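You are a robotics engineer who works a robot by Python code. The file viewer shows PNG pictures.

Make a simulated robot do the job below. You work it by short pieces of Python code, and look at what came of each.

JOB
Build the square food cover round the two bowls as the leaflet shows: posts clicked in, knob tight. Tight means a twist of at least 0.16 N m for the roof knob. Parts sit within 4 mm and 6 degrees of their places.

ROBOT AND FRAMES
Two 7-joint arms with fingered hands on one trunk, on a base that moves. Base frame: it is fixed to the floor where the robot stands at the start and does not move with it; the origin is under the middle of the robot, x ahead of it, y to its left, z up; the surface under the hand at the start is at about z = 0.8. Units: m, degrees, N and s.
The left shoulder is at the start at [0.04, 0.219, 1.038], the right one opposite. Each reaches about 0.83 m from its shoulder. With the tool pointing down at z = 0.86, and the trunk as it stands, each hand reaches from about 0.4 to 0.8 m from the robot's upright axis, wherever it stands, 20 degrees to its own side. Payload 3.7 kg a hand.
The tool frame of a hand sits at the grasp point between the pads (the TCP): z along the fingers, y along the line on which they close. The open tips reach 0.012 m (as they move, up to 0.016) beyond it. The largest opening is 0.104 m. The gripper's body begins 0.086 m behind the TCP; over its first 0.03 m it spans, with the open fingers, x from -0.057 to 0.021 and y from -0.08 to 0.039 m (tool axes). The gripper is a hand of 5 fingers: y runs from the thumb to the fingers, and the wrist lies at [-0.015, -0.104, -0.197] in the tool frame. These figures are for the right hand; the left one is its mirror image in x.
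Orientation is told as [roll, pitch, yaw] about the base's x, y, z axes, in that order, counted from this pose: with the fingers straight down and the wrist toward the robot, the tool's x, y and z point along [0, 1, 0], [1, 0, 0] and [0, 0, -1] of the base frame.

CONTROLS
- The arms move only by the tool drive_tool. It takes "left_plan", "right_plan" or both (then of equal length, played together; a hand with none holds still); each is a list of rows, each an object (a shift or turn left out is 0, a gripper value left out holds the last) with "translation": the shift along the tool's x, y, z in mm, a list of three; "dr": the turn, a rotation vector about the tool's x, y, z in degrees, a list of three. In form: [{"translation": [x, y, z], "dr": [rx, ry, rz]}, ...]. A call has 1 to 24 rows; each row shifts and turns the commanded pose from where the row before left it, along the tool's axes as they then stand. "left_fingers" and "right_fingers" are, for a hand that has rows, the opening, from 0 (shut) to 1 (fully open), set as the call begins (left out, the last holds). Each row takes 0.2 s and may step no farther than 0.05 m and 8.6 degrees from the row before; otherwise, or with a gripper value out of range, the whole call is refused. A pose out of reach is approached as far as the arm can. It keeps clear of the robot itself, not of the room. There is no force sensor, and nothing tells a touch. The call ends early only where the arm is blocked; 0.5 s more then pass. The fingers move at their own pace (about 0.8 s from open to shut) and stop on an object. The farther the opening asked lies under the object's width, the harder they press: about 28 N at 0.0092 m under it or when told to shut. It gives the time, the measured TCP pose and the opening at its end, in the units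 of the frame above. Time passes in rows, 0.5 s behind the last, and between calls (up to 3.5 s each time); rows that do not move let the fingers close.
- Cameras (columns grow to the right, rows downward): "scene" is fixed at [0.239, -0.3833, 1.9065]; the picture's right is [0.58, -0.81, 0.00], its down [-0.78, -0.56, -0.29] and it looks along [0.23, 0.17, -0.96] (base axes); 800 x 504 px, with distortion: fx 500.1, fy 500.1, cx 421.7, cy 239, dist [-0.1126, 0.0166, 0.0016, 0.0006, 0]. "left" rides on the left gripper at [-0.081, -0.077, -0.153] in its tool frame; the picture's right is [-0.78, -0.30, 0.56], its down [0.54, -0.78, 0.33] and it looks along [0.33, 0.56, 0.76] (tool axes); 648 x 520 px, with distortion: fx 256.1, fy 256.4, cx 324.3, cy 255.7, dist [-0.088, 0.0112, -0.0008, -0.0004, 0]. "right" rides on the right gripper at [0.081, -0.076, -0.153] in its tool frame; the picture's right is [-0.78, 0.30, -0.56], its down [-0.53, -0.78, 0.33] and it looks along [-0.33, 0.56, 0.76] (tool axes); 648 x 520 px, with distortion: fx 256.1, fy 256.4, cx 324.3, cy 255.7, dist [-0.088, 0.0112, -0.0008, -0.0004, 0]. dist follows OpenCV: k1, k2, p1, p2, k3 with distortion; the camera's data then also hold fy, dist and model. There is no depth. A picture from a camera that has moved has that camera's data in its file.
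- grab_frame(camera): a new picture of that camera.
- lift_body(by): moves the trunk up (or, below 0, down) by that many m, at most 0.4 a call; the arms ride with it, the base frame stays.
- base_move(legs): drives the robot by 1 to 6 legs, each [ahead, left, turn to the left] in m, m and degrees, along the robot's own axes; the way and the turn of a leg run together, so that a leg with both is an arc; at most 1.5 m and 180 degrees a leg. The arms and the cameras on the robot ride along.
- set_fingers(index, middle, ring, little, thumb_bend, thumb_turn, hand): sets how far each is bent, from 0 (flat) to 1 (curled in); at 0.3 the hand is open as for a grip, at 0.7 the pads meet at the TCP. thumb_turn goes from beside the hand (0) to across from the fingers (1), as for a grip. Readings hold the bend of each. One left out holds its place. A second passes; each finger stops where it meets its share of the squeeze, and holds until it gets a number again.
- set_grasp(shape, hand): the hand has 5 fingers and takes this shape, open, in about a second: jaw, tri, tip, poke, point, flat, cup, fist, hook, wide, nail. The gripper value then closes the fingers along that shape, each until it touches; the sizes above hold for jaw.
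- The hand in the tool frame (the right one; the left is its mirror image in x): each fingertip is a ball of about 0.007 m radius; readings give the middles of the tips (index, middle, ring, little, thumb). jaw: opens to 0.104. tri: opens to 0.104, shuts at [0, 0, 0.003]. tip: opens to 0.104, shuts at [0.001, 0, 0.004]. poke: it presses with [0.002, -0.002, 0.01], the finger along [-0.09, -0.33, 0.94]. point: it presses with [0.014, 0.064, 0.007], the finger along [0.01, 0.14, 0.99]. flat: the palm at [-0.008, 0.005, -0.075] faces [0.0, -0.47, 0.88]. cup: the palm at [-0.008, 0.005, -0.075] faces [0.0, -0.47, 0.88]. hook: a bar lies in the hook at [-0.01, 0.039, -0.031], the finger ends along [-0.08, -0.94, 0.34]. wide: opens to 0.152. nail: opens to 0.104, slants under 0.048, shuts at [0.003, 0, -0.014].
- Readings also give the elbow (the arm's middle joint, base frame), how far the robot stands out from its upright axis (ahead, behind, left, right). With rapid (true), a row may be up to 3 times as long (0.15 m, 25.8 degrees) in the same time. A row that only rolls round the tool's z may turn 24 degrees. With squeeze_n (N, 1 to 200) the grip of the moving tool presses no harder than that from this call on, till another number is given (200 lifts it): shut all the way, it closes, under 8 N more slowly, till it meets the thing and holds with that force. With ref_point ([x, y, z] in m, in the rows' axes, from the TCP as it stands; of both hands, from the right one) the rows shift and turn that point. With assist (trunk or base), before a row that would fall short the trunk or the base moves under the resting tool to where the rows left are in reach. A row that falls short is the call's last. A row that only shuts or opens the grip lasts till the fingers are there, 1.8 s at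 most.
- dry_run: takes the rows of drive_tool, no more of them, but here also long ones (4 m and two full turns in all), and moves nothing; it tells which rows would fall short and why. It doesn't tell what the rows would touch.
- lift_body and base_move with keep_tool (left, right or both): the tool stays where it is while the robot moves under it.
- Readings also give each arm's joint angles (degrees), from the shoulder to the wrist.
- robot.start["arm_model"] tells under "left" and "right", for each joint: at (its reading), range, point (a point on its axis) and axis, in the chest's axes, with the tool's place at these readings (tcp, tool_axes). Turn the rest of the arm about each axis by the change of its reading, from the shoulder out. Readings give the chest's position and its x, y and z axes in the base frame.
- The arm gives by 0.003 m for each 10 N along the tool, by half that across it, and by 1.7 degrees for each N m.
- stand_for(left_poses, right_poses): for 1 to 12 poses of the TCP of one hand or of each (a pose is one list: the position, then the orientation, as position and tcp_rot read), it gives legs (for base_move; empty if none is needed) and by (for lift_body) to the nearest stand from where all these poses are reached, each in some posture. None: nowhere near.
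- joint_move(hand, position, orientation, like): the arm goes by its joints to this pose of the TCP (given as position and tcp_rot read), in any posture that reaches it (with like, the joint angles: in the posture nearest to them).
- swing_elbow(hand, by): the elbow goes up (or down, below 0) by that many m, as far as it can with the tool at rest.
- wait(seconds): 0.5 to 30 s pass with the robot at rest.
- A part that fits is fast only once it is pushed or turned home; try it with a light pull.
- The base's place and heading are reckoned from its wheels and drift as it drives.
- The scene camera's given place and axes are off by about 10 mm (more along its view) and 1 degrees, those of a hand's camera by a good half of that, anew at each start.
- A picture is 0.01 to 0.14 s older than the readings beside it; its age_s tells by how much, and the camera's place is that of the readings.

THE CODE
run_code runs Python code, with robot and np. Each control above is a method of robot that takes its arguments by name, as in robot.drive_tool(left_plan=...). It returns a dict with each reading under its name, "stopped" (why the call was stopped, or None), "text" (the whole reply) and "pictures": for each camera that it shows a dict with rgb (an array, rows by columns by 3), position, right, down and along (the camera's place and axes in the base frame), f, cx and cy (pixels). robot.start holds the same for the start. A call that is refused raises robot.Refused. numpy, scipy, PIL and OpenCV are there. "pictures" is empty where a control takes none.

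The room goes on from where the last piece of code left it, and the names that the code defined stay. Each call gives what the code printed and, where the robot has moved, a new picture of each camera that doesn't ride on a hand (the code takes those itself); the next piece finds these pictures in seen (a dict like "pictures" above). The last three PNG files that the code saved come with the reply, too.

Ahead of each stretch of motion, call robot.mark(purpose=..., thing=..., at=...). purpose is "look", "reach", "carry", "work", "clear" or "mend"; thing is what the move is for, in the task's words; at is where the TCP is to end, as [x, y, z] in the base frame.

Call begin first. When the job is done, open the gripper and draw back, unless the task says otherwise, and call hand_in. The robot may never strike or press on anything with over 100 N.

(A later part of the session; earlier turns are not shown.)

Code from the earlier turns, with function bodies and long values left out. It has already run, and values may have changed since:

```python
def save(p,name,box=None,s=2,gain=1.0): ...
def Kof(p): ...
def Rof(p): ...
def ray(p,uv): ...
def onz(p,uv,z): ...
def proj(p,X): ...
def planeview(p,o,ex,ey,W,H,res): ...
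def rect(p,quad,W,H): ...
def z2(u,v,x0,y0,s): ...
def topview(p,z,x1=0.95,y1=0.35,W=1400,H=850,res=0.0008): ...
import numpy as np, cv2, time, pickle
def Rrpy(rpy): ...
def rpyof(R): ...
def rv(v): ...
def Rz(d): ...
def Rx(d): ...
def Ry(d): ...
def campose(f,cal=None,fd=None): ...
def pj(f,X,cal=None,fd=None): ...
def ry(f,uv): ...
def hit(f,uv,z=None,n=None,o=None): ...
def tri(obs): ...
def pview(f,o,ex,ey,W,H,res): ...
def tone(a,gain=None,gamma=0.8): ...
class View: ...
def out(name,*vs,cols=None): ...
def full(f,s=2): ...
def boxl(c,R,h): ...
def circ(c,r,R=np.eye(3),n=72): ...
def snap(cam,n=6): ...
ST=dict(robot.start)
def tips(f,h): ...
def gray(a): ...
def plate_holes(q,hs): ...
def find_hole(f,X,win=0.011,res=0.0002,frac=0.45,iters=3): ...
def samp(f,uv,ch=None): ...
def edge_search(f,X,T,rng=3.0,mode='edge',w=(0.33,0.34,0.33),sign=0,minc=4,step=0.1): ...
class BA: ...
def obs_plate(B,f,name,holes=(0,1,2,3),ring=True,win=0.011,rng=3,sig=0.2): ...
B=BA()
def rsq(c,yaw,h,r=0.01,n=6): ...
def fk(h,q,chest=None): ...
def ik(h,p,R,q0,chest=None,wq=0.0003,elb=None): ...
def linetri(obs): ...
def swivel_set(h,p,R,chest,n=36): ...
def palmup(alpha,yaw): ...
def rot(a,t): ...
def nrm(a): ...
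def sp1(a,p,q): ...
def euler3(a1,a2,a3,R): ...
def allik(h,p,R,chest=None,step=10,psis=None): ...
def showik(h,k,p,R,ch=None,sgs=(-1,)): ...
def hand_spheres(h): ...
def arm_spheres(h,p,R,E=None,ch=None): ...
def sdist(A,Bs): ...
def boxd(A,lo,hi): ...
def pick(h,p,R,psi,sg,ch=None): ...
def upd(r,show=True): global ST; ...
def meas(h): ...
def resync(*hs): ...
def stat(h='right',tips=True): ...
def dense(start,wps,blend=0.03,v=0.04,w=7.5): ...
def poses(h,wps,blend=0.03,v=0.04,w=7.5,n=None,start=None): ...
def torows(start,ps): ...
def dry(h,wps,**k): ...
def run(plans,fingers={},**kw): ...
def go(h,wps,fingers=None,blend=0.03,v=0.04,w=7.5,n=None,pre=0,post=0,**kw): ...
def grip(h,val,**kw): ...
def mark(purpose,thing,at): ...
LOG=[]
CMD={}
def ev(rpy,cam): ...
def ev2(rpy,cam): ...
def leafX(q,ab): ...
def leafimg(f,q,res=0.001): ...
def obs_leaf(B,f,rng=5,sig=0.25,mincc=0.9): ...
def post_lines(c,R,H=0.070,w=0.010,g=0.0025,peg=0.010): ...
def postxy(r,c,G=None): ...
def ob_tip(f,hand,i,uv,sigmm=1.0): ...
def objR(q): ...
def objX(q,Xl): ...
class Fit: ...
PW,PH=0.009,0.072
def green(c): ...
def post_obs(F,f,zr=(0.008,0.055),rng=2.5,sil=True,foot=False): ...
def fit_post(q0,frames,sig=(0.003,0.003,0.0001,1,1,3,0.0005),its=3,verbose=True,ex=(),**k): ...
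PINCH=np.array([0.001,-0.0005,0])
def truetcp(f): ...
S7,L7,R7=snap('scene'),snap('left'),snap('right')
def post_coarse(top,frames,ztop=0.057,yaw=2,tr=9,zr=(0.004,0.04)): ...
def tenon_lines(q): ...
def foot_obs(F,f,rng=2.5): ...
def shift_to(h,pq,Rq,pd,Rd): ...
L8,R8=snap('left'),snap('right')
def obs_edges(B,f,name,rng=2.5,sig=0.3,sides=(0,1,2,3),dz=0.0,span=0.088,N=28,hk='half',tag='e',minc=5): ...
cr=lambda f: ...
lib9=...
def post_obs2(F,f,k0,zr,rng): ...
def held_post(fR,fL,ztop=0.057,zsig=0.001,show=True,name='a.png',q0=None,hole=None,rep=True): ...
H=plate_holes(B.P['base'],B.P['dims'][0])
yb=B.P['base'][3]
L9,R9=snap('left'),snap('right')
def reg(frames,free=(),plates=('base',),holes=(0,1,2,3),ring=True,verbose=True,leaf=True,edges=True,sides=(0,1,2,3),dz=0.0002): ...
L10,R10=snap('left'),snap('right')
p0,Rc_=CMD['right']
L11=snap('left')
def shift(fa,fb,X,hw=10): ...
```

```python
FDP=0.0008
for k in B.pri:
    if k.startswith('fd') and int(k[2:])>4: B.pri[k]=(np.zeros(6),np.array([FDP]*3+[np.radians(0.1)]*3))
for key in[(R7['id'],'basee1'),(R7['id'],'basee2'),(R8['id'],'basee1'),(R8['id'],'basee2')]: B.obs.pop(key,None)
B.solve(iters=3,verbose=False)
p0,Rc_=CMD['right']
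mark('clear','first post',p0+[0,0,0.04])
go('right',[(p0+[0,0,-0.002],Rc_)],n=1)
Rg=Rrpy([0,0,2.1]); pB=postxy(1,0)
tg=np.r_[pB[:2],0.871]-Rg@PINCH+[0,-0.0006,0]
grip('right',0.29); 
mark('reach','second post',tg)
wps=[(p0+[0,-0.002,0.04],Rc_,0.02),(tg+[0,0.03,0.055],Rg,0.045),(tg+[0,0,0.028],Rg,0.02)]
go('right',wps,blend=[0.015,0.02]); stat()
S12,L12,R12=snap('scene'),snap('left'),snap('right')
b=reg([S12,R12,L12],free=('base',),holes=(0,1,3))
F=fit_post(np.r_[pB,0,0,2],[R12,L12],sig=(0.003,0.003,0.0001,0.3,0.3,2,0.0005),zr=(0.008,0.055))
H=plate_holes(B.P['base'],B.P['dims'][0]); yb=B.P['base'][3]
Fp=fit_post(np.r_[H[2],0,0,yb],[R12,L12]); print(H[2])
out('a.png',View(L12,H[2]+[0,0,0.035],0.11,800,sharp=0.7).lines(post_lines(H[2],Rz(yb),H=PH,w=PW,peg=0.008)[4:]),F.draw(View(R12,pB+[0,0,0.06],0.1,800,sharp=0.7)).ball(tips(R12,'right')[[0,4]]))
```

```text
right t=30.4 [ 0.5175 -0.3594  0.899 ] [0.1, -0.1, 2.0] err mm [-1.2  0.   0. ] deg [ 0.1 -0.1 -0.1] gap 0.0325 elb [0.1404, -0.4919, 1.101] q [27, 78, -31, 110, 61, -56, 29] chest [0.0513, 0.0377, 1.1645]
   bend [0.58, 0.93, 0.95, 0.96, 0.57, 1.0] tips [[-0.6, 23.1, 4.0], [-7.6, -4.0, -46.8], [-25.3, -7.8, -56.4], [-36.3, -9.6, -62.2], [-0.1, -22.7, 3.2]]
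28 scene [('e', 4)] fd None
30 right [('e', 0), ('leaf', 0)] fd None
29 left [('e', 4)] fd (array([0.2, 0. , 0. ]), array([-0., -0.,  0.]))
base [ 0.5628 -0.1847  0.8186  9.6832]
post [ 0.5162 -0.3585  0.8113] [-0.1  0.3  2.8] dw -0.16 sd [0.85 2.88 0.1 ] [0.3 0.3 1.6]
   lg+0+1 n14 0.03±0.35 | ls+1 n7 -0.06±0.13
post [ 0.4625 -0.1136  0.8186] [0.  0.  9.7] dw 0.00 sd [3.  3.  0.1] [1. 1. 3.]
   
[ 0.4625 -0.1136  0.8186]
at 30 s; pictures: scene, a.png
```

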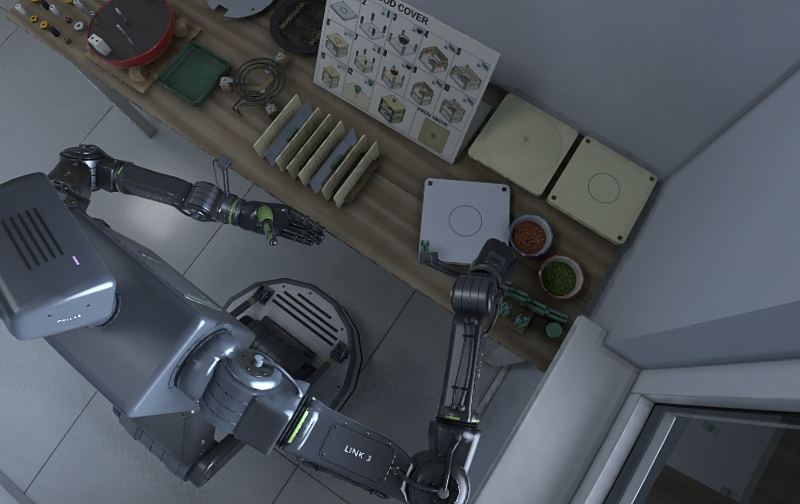

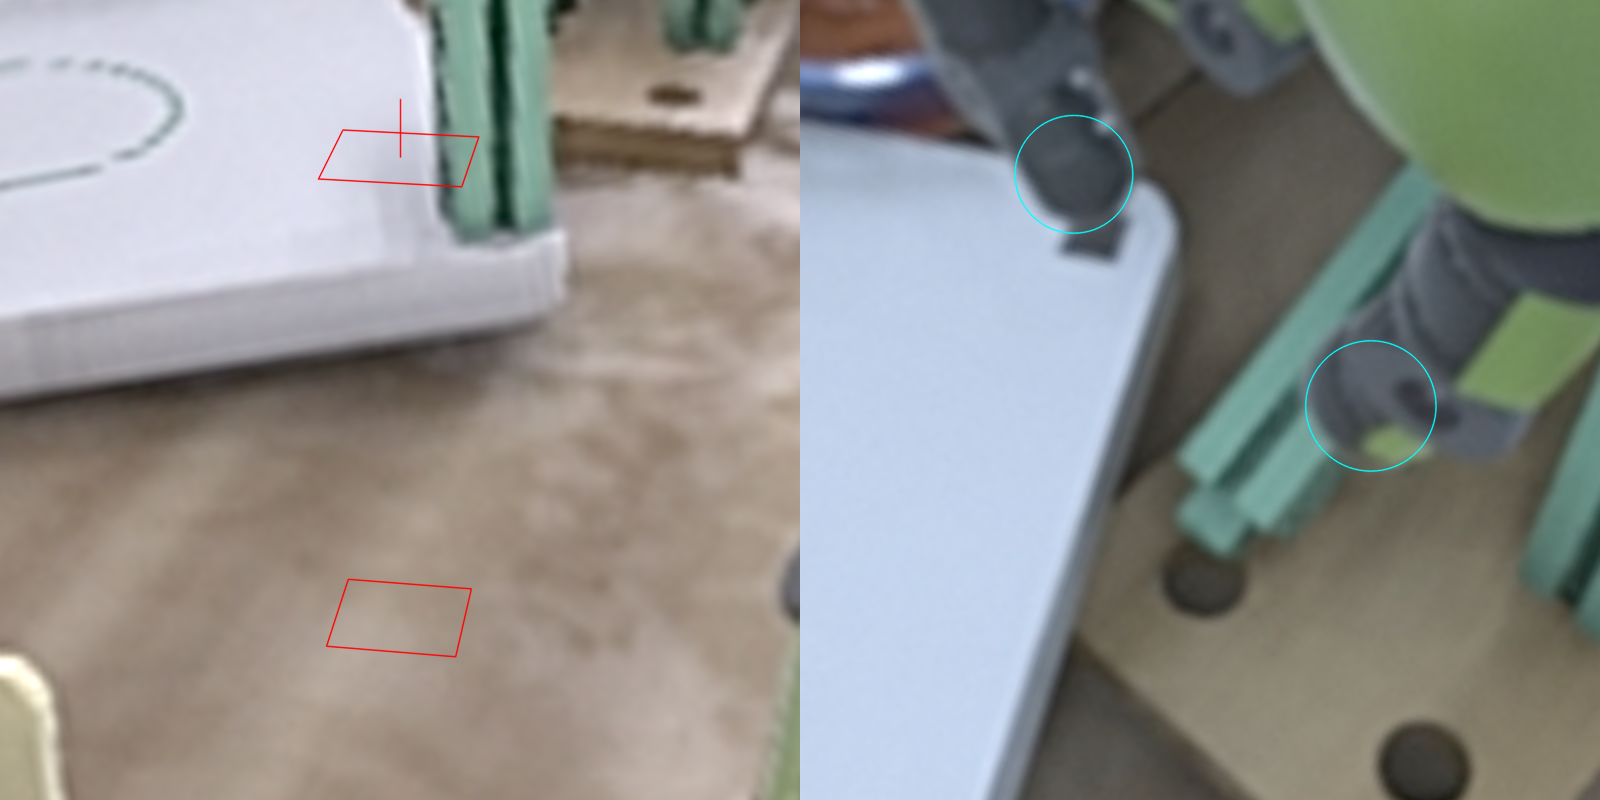

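```python
for r in LOG[-4:]: print(r['clock'],r['right_position'],r['right_finger_gap'],r['right_bend'],(np.array(r['right_fingertips'])[[0,4]]*1000).round(1).tolist(),r['stopped'])
print(LOG[-2]['text'][:300])
for f in(L12,): f.pop('fd',None)
out('a.png',View(S12,[0.57,-0.35,0.82],0.5,1100,up=(1,0,0),sharp=0.5))
out('b.png',View(L12,[0.57,-0.35,0.84],0.32,1200,sharp=0.5,asp=0.7))
out('c.png',full(R12,2))
```

```text
25.6 [0.4787, -0.1001, 0.8782] 0.0026 [0.7, 1.0, 1.0, 1.0, 0.68, 1.0] [[1.6, 5.5, 4.0], [-2.0, -9.2, 2.2]] None
26.0 [0.4786, -0.1004, 0.8777] 0.0026 [0.7, 1.0, 1.0, 1.0, 0.68, 1.0] [[1.6, 5.5, 4.0], [-1.0, -9.6, 2.8]] None
27.3 [0.4799, -0.1001, 0.8771] 0.0343 [0.58, 0.94, 0.95, 0.96, 0.56, 1.0] [[-0.6, 23.1, 4.0], [0.6, -25.5, 3.4]] None
30.4 [0.5175, -0.3594, 0.899] 0.0325 [0.58, 0.93, 0.95, 0.96, 0.57, 1.0] [[-0.6, 23.1, 4.0], [-0.1, -22.7, 3.2]] None
clock: 27.3
left_position: [0.3413, -0.018, 0.9371]
left_tcp_rot: [-114.9, 41.0, -25.2]
left_finger_gap: 0.1039
left_shape: jaw
left_bend: [0.3, 0.3, 0.3, 0.3, 0.3, 0.97]
left_fingertips: [[-0.0063, 0.0578, 0.0021], [0.0111, 0.0589, 0.005], [0.0278, 0.0597, 0.0007], [0.0434, 0.0581, -0.0186], [0.000
at 30 s; pictures: a.png, b.png, c.png
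```

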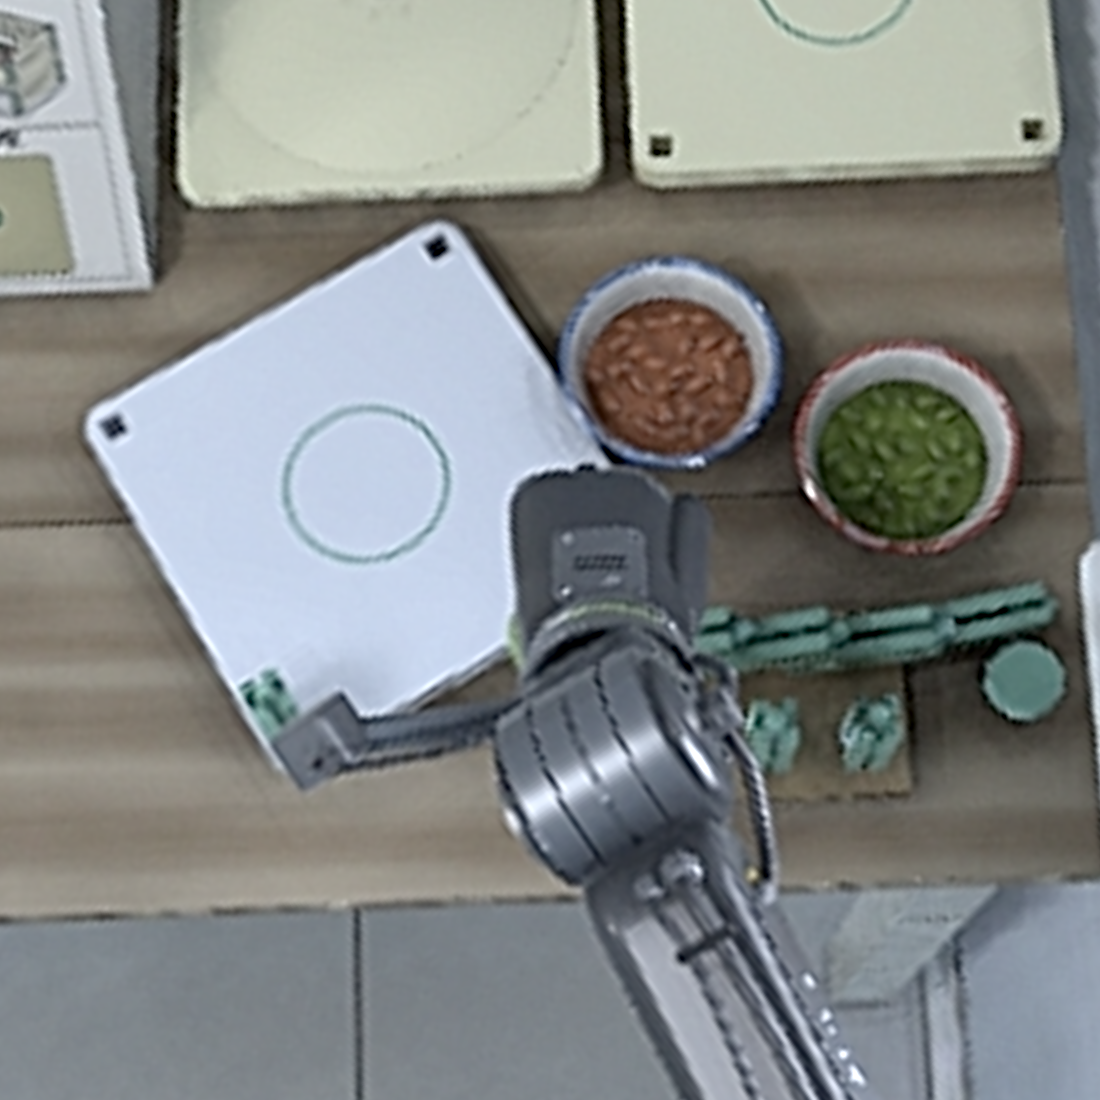

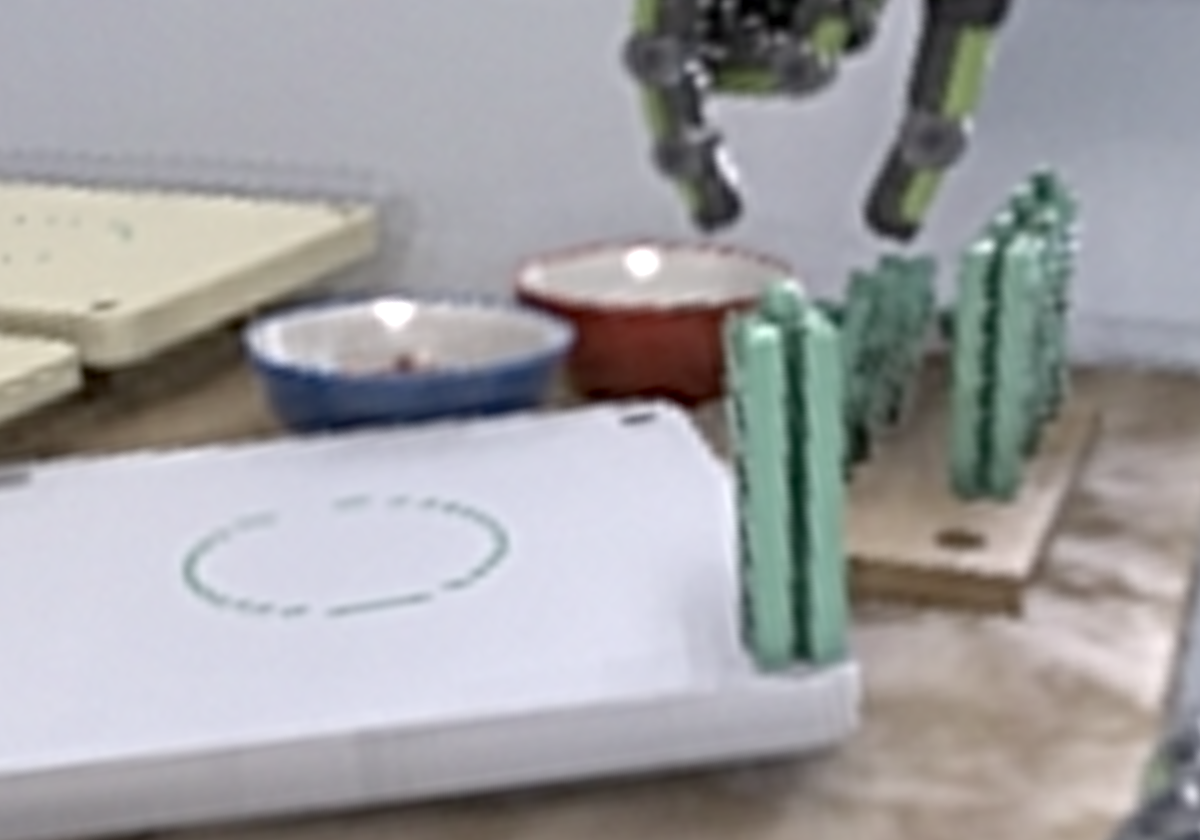

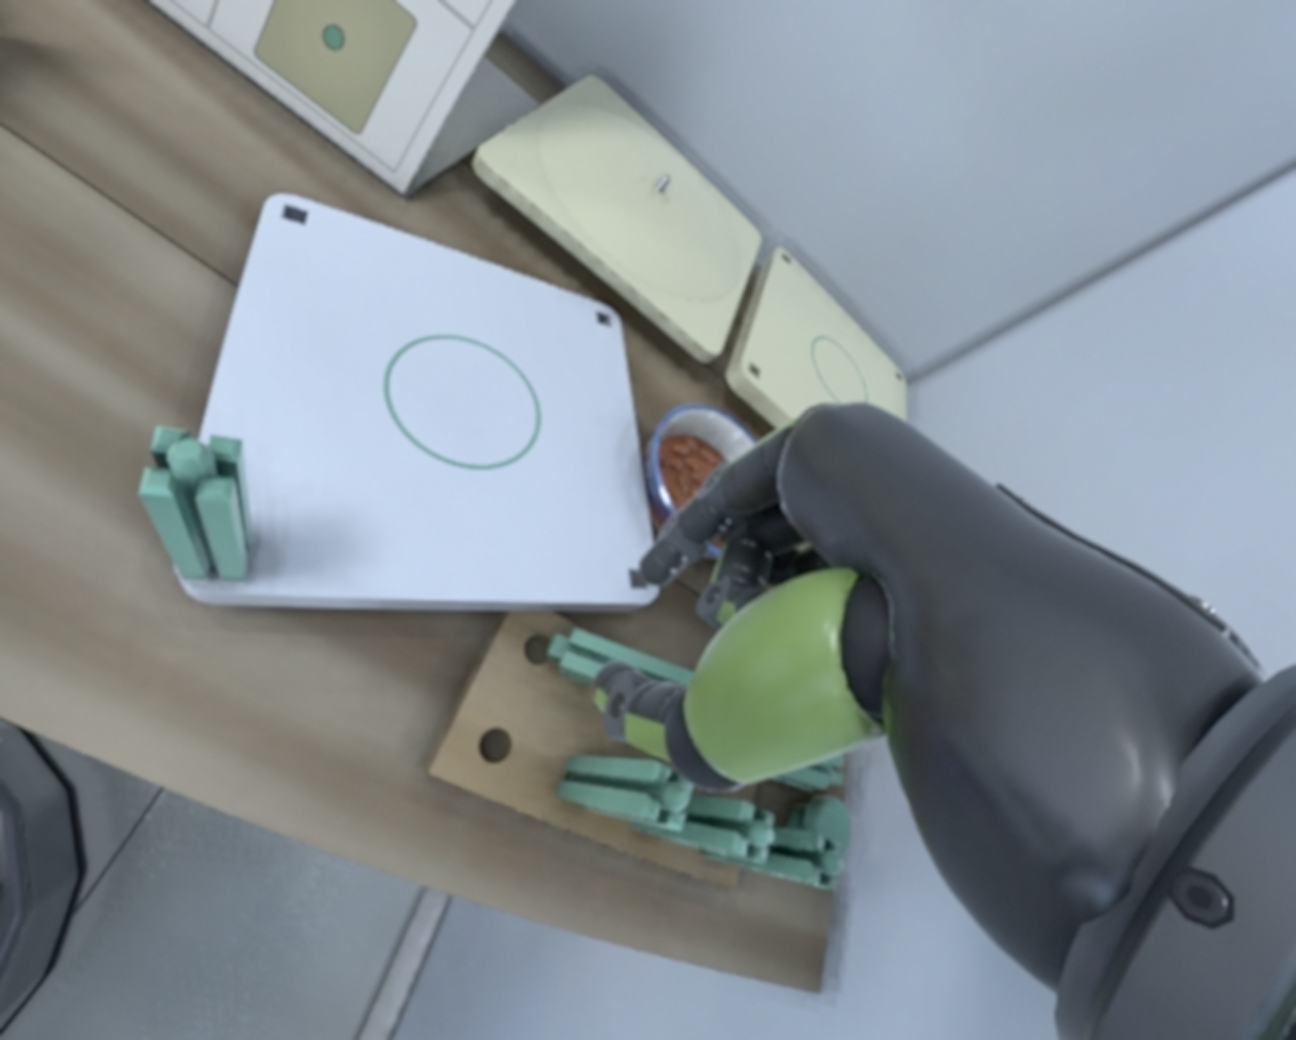

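```python
v=View(S12,[0.57,-0.35,0.82],0.5,1100,up=(1,0,0),sharp=0.5)
a,b_,c=hit(S12,[v.uv(114,427),v.uv(436,247),v.uv(367,483)],0.818)
BASE0=np.array([0.5667,-0.1849,0.8182,2.03])
# the old observations of the plate keep their own entry
B.P['base0']=BASE0.copy(); 
for k,o in list(B.obs.items()):
    if 'base' in o[1]: B.obs[k]=(o[0],['base0' if d=='base' else d for d in o[1]],)+o[2:]
B.pri['base0']=B.pri.pop('base'); B.P['base']=np.r_[c[:2],0.8182,np.degrees(np.arctan2(*(b_-a)[[1,0]]))+90]; print(B.P['base'])
# edges: skip those whose side face is only a few px wide
lib9=lib9.replace("        ok&=(np.abs(chrom(ci)","""        wside=-sg*((pj(f,X-[0,0,0.018])-u)*n).sum(1); ok&=(wside<0.3)|(wside>5.5)
        ok&=(np.abs(chrom(ci)"""); open('lib9.py','w').write(lib9); exec(lib9)
def upd(r,show=True):
    global ST
    ST={**ST,**{k:v for k,v in r.items() if k not in('pictures','text')}}
    LOG.append(r)
    if r.get('stopped'): print('STOPPED:',r['stopped'])
    return r
b=reg([S12,R12,L12],free=('base',),holes=(0,1,3)); b.report()
H=plate_holes(B.P['base'],B.P['dims'][0]); yb=B.P['base'][3]; print(H)
vs=[View(L12,H[2]+[0,0,0.035],0.11,800,sharp=0.7),View(R12,H[2]+[0,0,0.035],0.08,800,sharp=1)]
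for v in vs: v.lines(post_lines(H[2],Rz(yb),H=PH,w=PW,peg=0.008))
out('a.png',*vs)
out('b.png',View(S12,[0.52,-0.48,0.82],0.22,900,up=(1,0,0),sharp=0.7),View(R12,[0.525,-0.37,0.82],0.06,900,sharp=1))
```

```text
[ 0.6035 -0.2657  0.8182 30.7686]
28 scene [0, 1, ('ring', 36), ('e', 68)] fd None
30 right [0, 1, ('ring', 32), ('e', 65), ('leaf', 0)] fd (array([-1.5,  0.2, -1.2]), array([ 0.3 , -0.4 ,  0.12]))
29 left [0, ('ring', 16), ('e', 66)] fd (array([ 0.1,  0.6, -3.3]), array([0.37, 0.02, 0.03]))
base [ 0.6017 -0.2663  0.8183 30.5095]
(28, 'scene') {'baseh': (4, 0.21), 'baser': (36, 0.6), 'basee0': (27, 0.41), 'basee1': (22, 0.14), 'basee3': (19, 0.29)}
(30, 'right') {'baseh': (4, 0.63), 'baser': (32, 1.4), 'basee0': (28, 1.58), 'basee1': (20, 0.29), 'basee3': (17, 0.98)}
(29, 'left') {'baseh': (2, 1.72), 'baser': (16, 1.16), 'basee0': (28, 0.03), 'basee1': (13, 1.03), 'basee2': (7, 1.77), 'basee3': (18, 0.75)}
[[ 0.6324 -0.1472  0.8183]
 [ 0.7207 -0.297   0.8183]
 [ 0.4826 -0.2355  0.8183]
 [ 0.5709 -0.3853  0.8183]]
at 30 s; pictures: a.png, b.png
```

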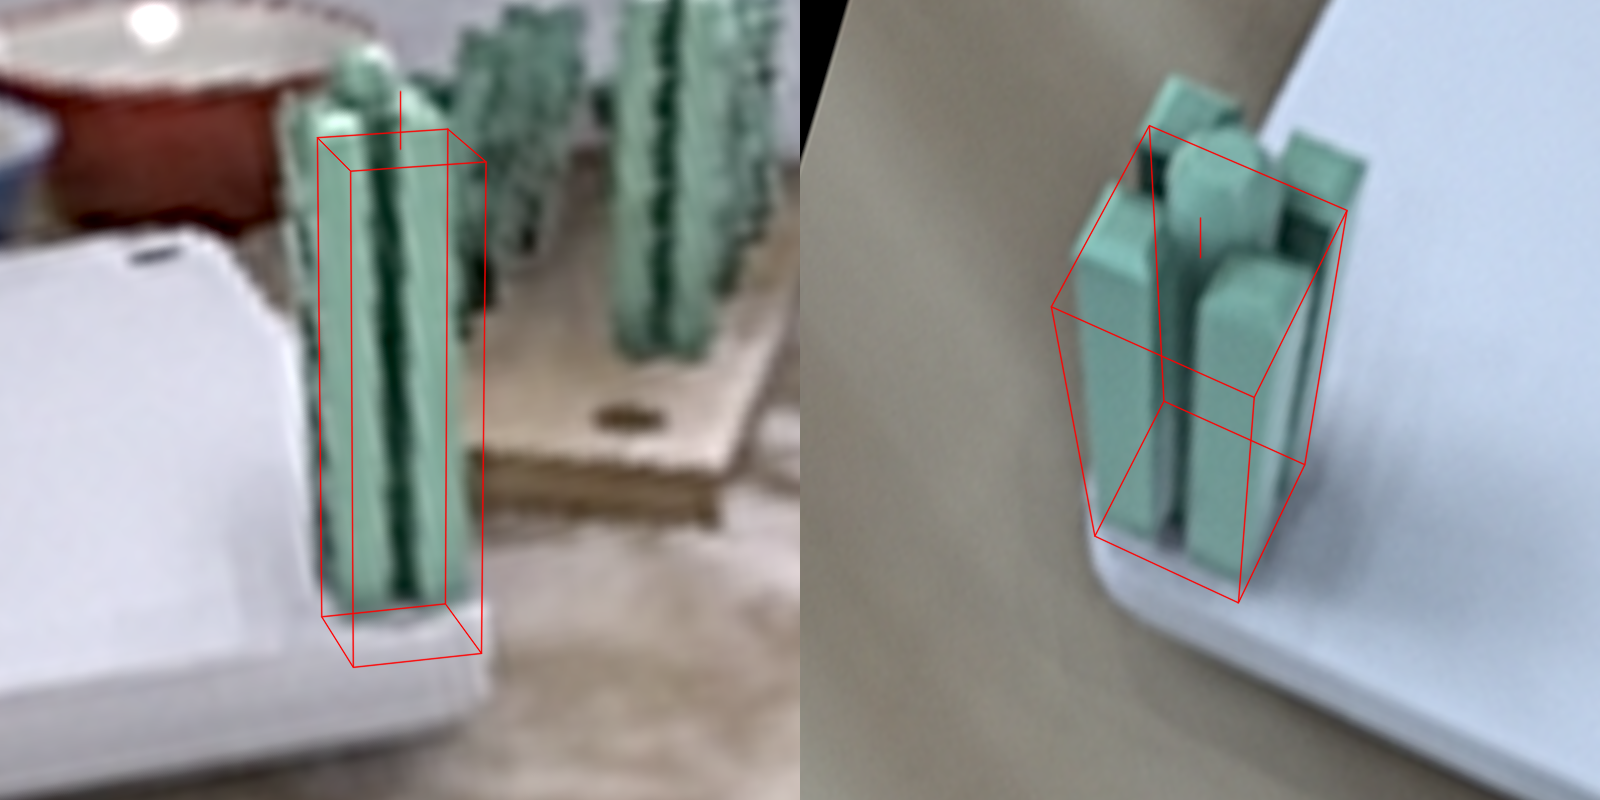

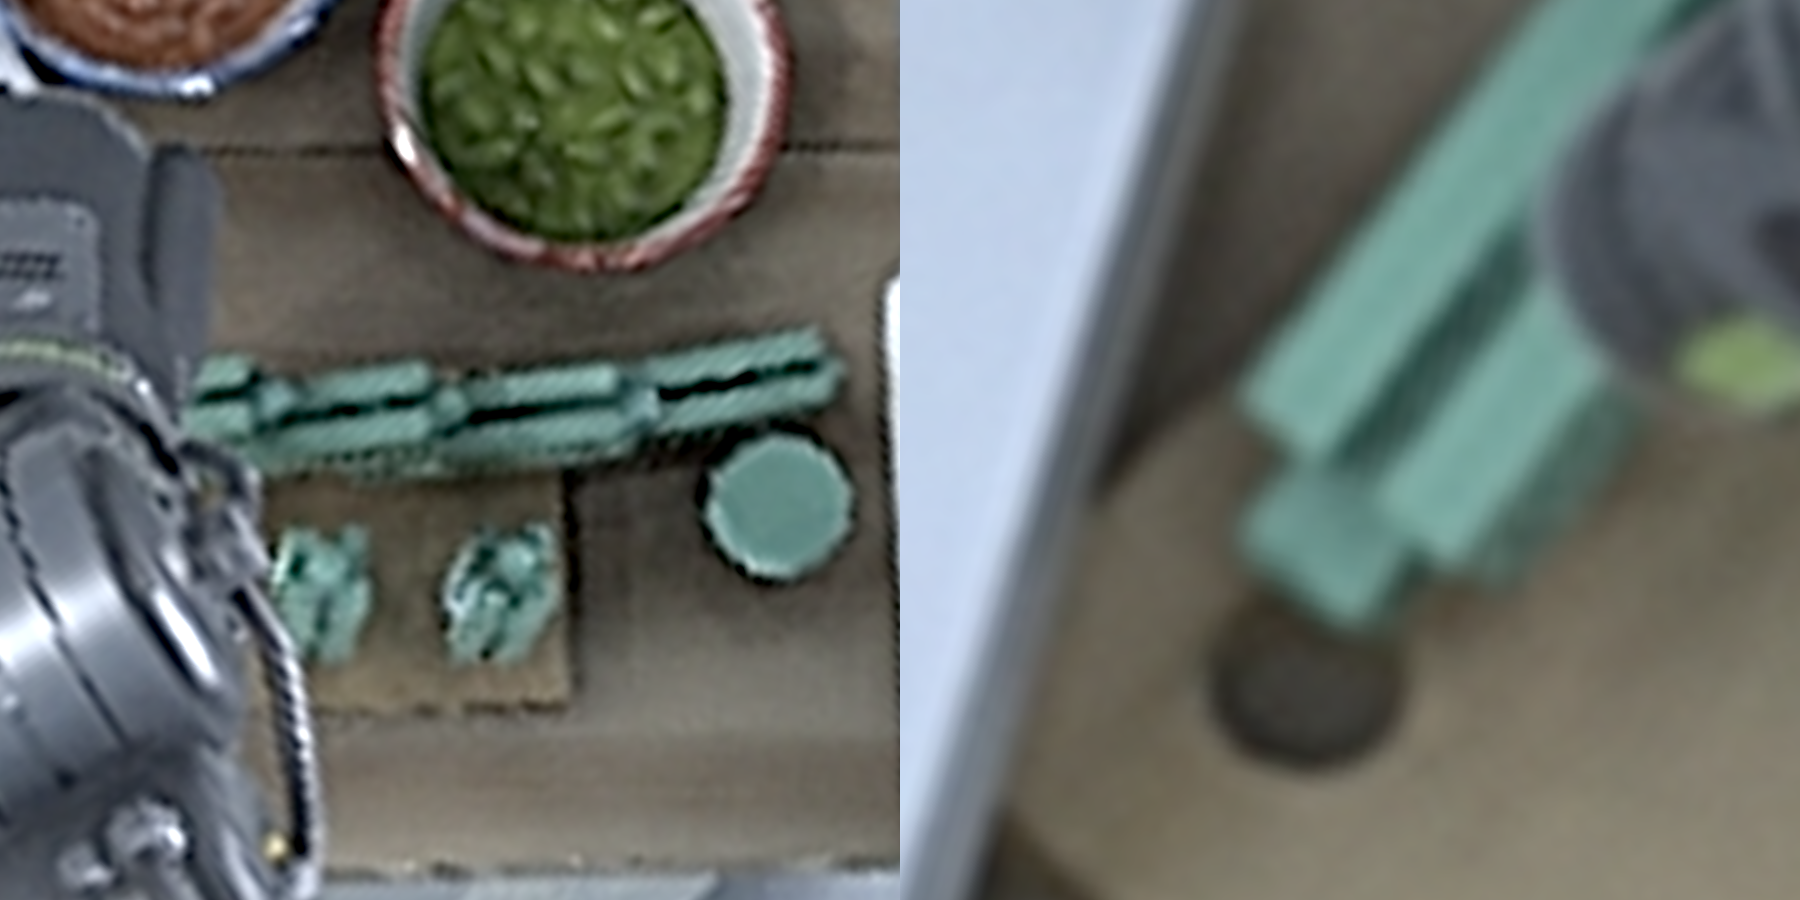

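```python
for f in(R12,L12): f.pop('fd',None)
vL=View(L12,H[2]+[0,0,0.035],0.11,800); vR=View(R12,H[2]+[0,0,0.035],0.08,800)
top,e1=tri([(L12,vs[0].uv(365,62)),(R12,vs[1].uv(420,165))]); print('peg',top,e1)
foot,e2=tri([(L12,vs[0].uv(357,628)),(R12,vs[1].uv(300,525))]); print('foot corner',foot,e2)
F=Fit(np.r_[0.4825,-0.236,0.8245,0,3,31,np.zeros(8)],[0.003,0.003,0.002,3,3,3]+[0.0005]*8)
for it in range(4):
    F.o=[]
    for i,f in enumerate((R12,L12)):
        post_obs2(F,f,6+4*i,(0.004,0.06),4 if it<2 else 2)
        if it>0: foot_obs(F,f,3)
    F.solve()
print(F.q[:6],F.sd[:6]); F.report(); print(objX(F.q,[0,0,0.075]))
vs2=[View(L12,H[2]+[0,0,0.04],0.11,800,sharp=0.7),View(R12,H[2]+[0,0,0.04],0.08,800,sharp=1)]
for v in vs2: F.draw(v).lines(post_lines(F.q[:3],objR(F.q),H=PH,w=PW,peg=0.008))
out('a.png',*vs2)
```

```text
peg [ 0.4872 -0.2338  0.9022] [0.3, 0.3]
foot corner [ 0.48   -0.2299  0.8219] [7.1, 7.1]
[ 0.4838 -0.2392  0.8295 -0.5034  2.7467 24.9896] [0.0002 0.0004 0.0004 0.541  0.3162 1.2518]
   rg-1+0 n10 0.05±0.08 | rs-1 n14 0.02±0.14 | rf-1+0 n3 -0.35±0.17 | lg+0+1 n14 -0.01±0.07 | ls+1 n12 0.11±0.14 | ls-1 n11 0.19±0.44 | lf+0+1 n5 0.02±0.09
[ 0.4874 -0.2385  0.9044]
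at 30 s; pictures: a.png
```

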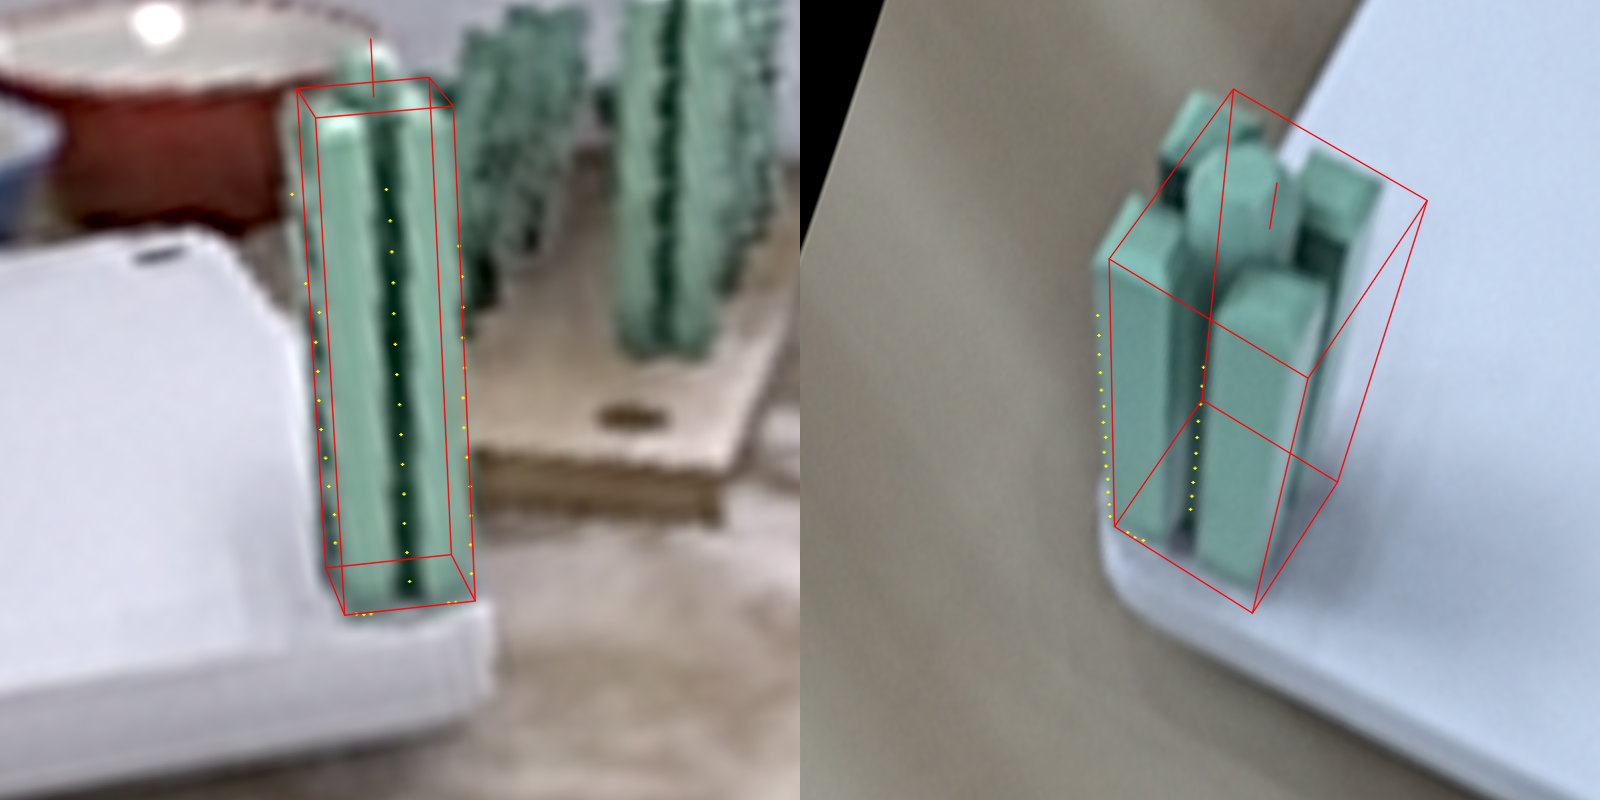

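```python
Rm=Rrpy([0,0,30.5]); pm=np.array([0.4863,-0.2342,0.884])-Rm@np.array([0.0003,0,0])
mark('mend','base plate by its post',pm)
p0=CMD['right'][0]
go('right',[(p0+[-0.005,0.02,0.035],Rrpy([0,0,6])),(pm+[0,0,0.045],Rm),(pm,Rm,0.015)],blend=[0.02,0.012],fingers=0.32); stat()
S13,L13,R13=snap('scene'),snap('left'),snap('right')
p,R=truetcp(R13)
F=held_post(R13,L13,q0=np.r_[0.4835,-0.235,0.8245,-0.5,2.8,30.5],ztop=0.0595)
```

```text
right t=32.4 [ 0.487  -0.2339  0.883 ] [0.0, 0.1, 30.6] err mm [ 0.5  0.6 -1. ] deg [-0.05  0.09  0.1 ] gap 0.035 elb [0.1676, -0.4718, 1.0572] q [29, 68, -34, 119, 66, -60, 10] chest [0.0517, 0.0379, 1.1581]
   bend [0.57, 0.93, 0.95, 0.96, 0.56, 1.0] tips [[-0.2, 23.7, 3.5], [-7.6, -4.0, -46.8], [-25.3, -7.8, -56.4], [-36.3, -9.6, -62.2], [0.3, -25.3, 3.0]]
post foot [ 0.482  -0.234   0.8245] [-1.3  2.6 28.1] sd [0.37 0.2  1.  ] [0.4 0.7 0.7] dw [-0.3 -0.3 -0.5 -0.3 -0.3 -0.4 -0.8 -0.7]
   rg-1+0 n10 0.12±0.11 | rg+0+1 n11 0.13±0.11 | rs+1 n10 -0.17±0.23 | rs-1 n13 -0.12±0.16 | lg+0+1 n12 -0.40±0.06 | ls+1 n12 0.09±0.11 | ls-1 n13 0.21±0.32
   in tool mm: top [ 2.2 -1.4 -0.9] foot [ 2.5 -4.3 58.5] axis [-0.2  2.8]
at 32 s; pictures: scene, a.png
```

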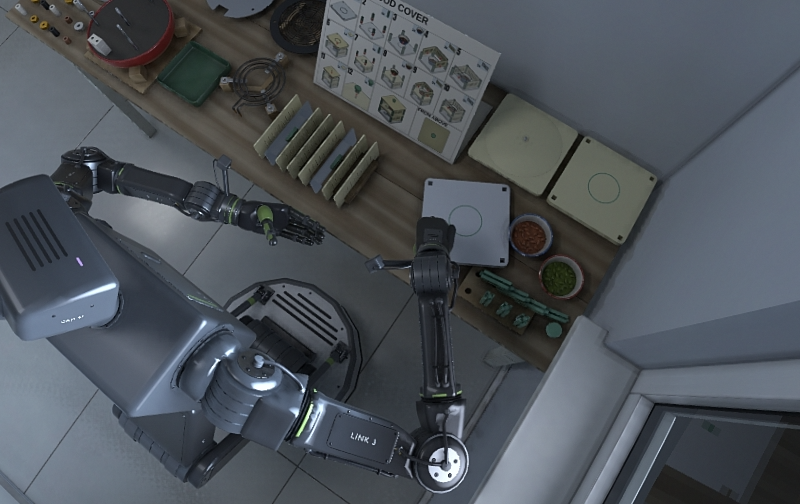

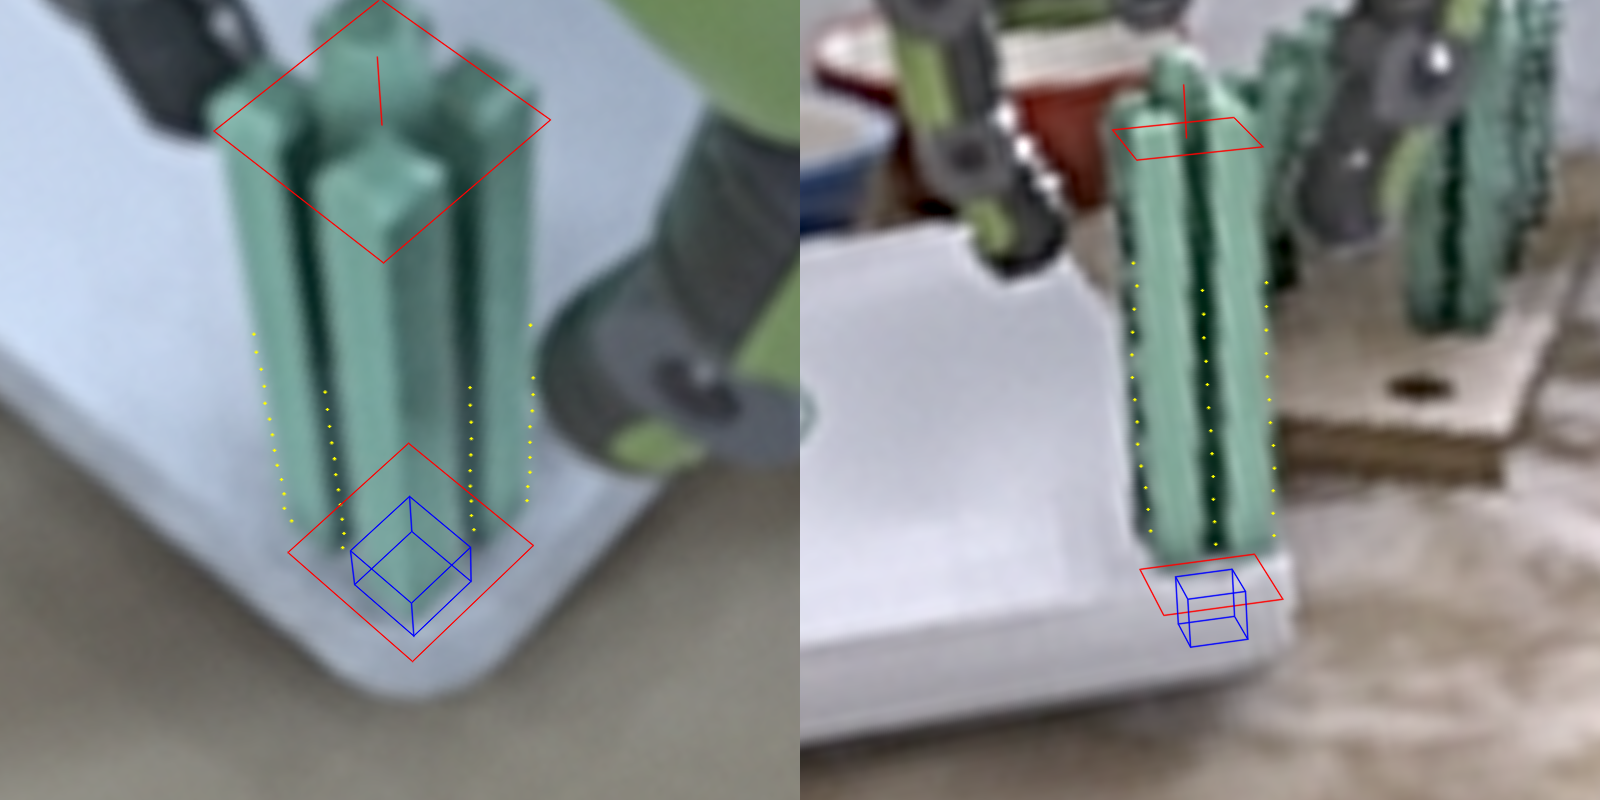

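```python
r=grip('right',0.0,squeeze_n=5); stat(); print(r['pictures'].keys())
L14,R14=snap('left'),snap('right')
c=np.array([0.484,-0.234,0.87])
out('a.png',View(R14,c,0.075,800,sharp=0.7).ball(tips(R14,'right')[[0,4]]),View(L14,c,0.12,800,sharp=0.7).ball(tips(R14,'right')[[0,4]]))
```

```text
right t=34.1 [ 0.487  -0.234   0.8832] [0.0, 0.1, 30.6] err mm [ 0.5  0.5 -0.8] deg [-0.05  0.09  0.1 ] gap 0.0125 elb [0.1681, -0.4702, 1.055] q [29, 68, -34, 119, 66, -60, 10] chest [0.0518, 0.038, 1.1581]
   bend [0.68, 0.95, 0.97, 0.98, 0.63, 1.0] tips [[0.3, 10.0, 4.1], [-7.6, -3.1, -48.7], [-24.3, -7.1, -58.9], [-35.9, -8.0, -65.0], [-0.4, -15.0, 3.2]]
dict_keys([])
at 34 s; pictures: scene, a.png
```

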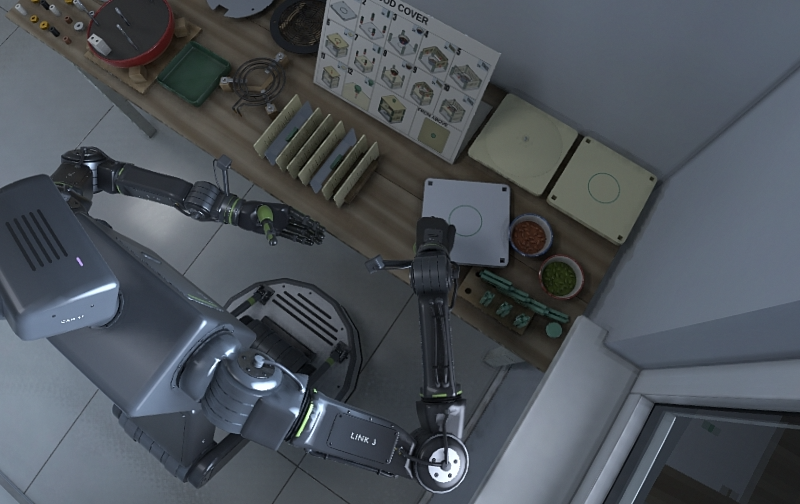

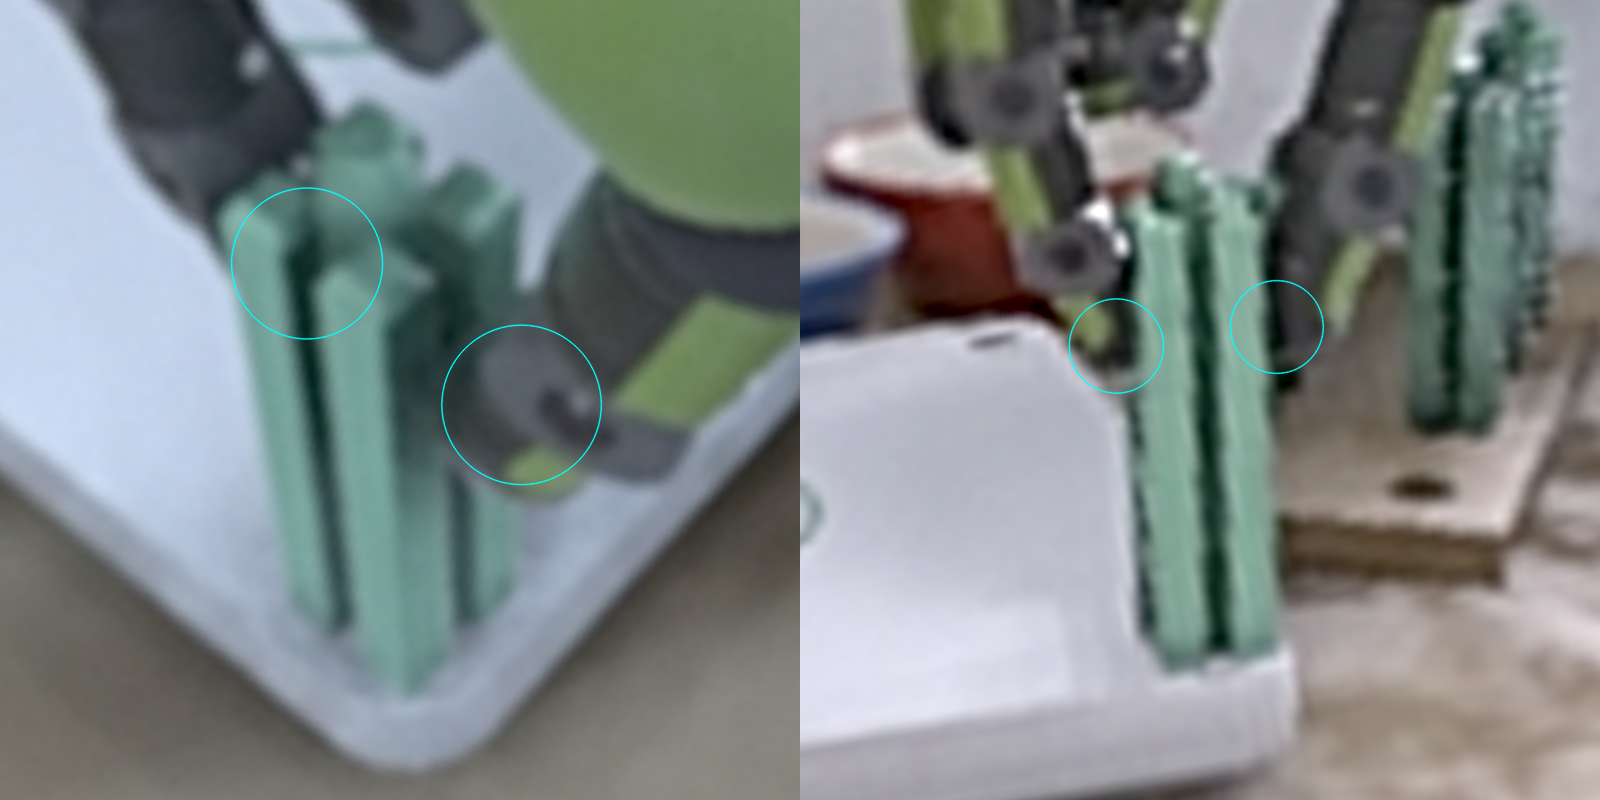

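```python
def simdrag(path,c,st0):
    ctr=np.array(st0[:2]); yaw=np.radians(st0[2]); o=[]
    loc=np.array([-0.087,0.087]); r2=lambda a:np.array([[np.cos(a),-np.sin(a)],[np.sin(a),np.cos(a)]])
    P=ctr+r2(yaw)@loc
    for tgt in path:
        n=int(np.linalg.norm(tgt-P)/0.001)+1; d=(tgt-P)/n
        for i in range(n):
            r=r2(yaw)@loc; yaw+=(r[0]*d[1]-r[1]*d[0])/(c*c+r@r); P=P+d; ctr=P-r2(yaw)@loc; o.append((*ctr,np.degrees(yaw),*P))
    return np.array(o)
hold=np.array([[0.5365,-0.3375],[0.453,-0.341],[0.458,-0.513],[0.5415,-0.510]])
for c in(0.08,0.11,0.14):
  for path in([[0.4767,-0.101]],[[0.497,-0.2],[0.4767,-0.101]],[[0.50,-0.17],[0.4767,-0.101]]):
    o=simdrag(np.array(path),c,[0.602,-0.2655,30.5]); cl=[];lf=[]
    for s in o[::4]:
        poly=rsq([s[0],s[1],0],s[2],0.1003)[:,:2].astype(np.float32)
        cl.append(-cv2.pointPolygonTest(poly*1000,tuple((hold[0]*1000).tolist()),True)); lf.append(min(-cv2.pointPolygonTest(poly*1000,(709.,-160.),True),min([709-1000*p[0] for p in poly if p[1]>-0.16]+[99])))
    print(c,path,'end',o[-1,:3].round(3),'holder',np.round(cl[:22:2]).astype(int).tolist(),'leaflet %.0f'%min(lf))
```

```text
0.08 [[0.4767, -0.101]] end [ 0.557 -0.195 -4.476] holder [-7, -9, -11, -14, -17, -21, -25, -19, -12, -5, 2] leaflet 39
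0.08 [[0.497, -0.2], [0.4767, -0.101]] end [ 0.559 -0.192 -3.028] holder [-7, -6, -6, -6, -7, -9, -14, -19, -18, -10, -3] leaflet 27
0.08 [[0.5, -0.17], [0.4767, -0.101]] end [ 0.56  -0.192 -2.574] holder [-7, -7, -8, -9, -10, -12, -15, -18, -18, -10, -3] leaflet 21
0.11 [[0.4767, -0.101]] end [ 0.566 -0.186  1.534] holder [-7, -8, -9, -10, -12, -14, -17, -18, -11, -3, 4] leaflet 36
0.11 [[0.497, -0.2], [0.4767, -0.101]] end [ 0.567 -0.184  2.517] holder [-7, -5, -4, -2, -2, -2, -6, -9, -13, -10, -2] leaflet 25
0.11 [[0.5, -0.17], [0.4767, -0.101]] end [ 0.568 -0.184  2.815] holder [-7, -6, -5, -5, -5, -5, -6, -8, -9, -10, -2] leaflet 19
0.14 [[0.4767, -0.101]] end [ 0.574 -0.177  6.976] holder [-7, -7, -7, -7, -8, -9, -10, -12, -10, -3, 5] leaflet 32
0.14 [[0.497, -0.2], [0.4767, -0.101]] end [ 0.574 -0.176  7.619] holder [-7, -4, -1, 1, 3, 3, 1, -1, -4, -7, -2] leaflet 23
0.14 [[0.5, -0.17], [0.4767, -0.101]] end [ 0.575 -0.175  7.809] holder [-7, -5, -3, -1, 0, 1, 1, 1, 1, -2, -1] leaflet 16
at 34 s; pictures: none, as the robot has not moved
```

```python
o=simdrag(np.array([[0.498,-0.18],[0.4767,-0.101]]),0.11,[0.602,-0.2655,30.5])
p0=CMD['right'][0]; off=p0[:2]-o[0,3:5]
def wp(i,z): return (np.r_[o[i,3:5]+off*(1-i/len(o)),z],Rrpy([0,0,o[i,2]]))
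mark('mend','draw the base plate back to its place',[0.4767,-0.101,0.872])
go('right',[wp(25,p0[2]),wp(57,p0[2]),wp(75,p0[2])],v=0.012,blend=0.012); stat()
S15,L15=snap('scene',3),snap('left',3)
out('a.png',View(S15,[0.57,-0.28,0.82],0.4,800,up=(1,0,0)).line(rsq(np.r_[o[75,:2],0.82],o[75,2],0.1003)),View(L15,[0.52,-0.25,0.85],0.25,800))
```

```text
right t=36.6 [ 0.494  -0.1612  0.8842] [0.3, 0.2, 12.3] err mm [-0.6  0.8  0.2] deg [ 0.25  0.26 -0.22] gap 0.0119 elb [0.2225, -0.4192, 0.9973] q [35, 52, -40, 126, 40, -81, 41] chest [0.052, 0.0384, 1.1581]
   bend [0.7, 0.99, 1.0, 1.0, 0.64, 1.0] tips [[0.6, 8.3, 3.3], [-8.3, -2.4, -56.5], [-24.9, -4.9, -62.7], [-37.2, -6.0, -69.4], [0.9, -13.3, 2.7]]
at 37 s; pictures: scene, a.png
```

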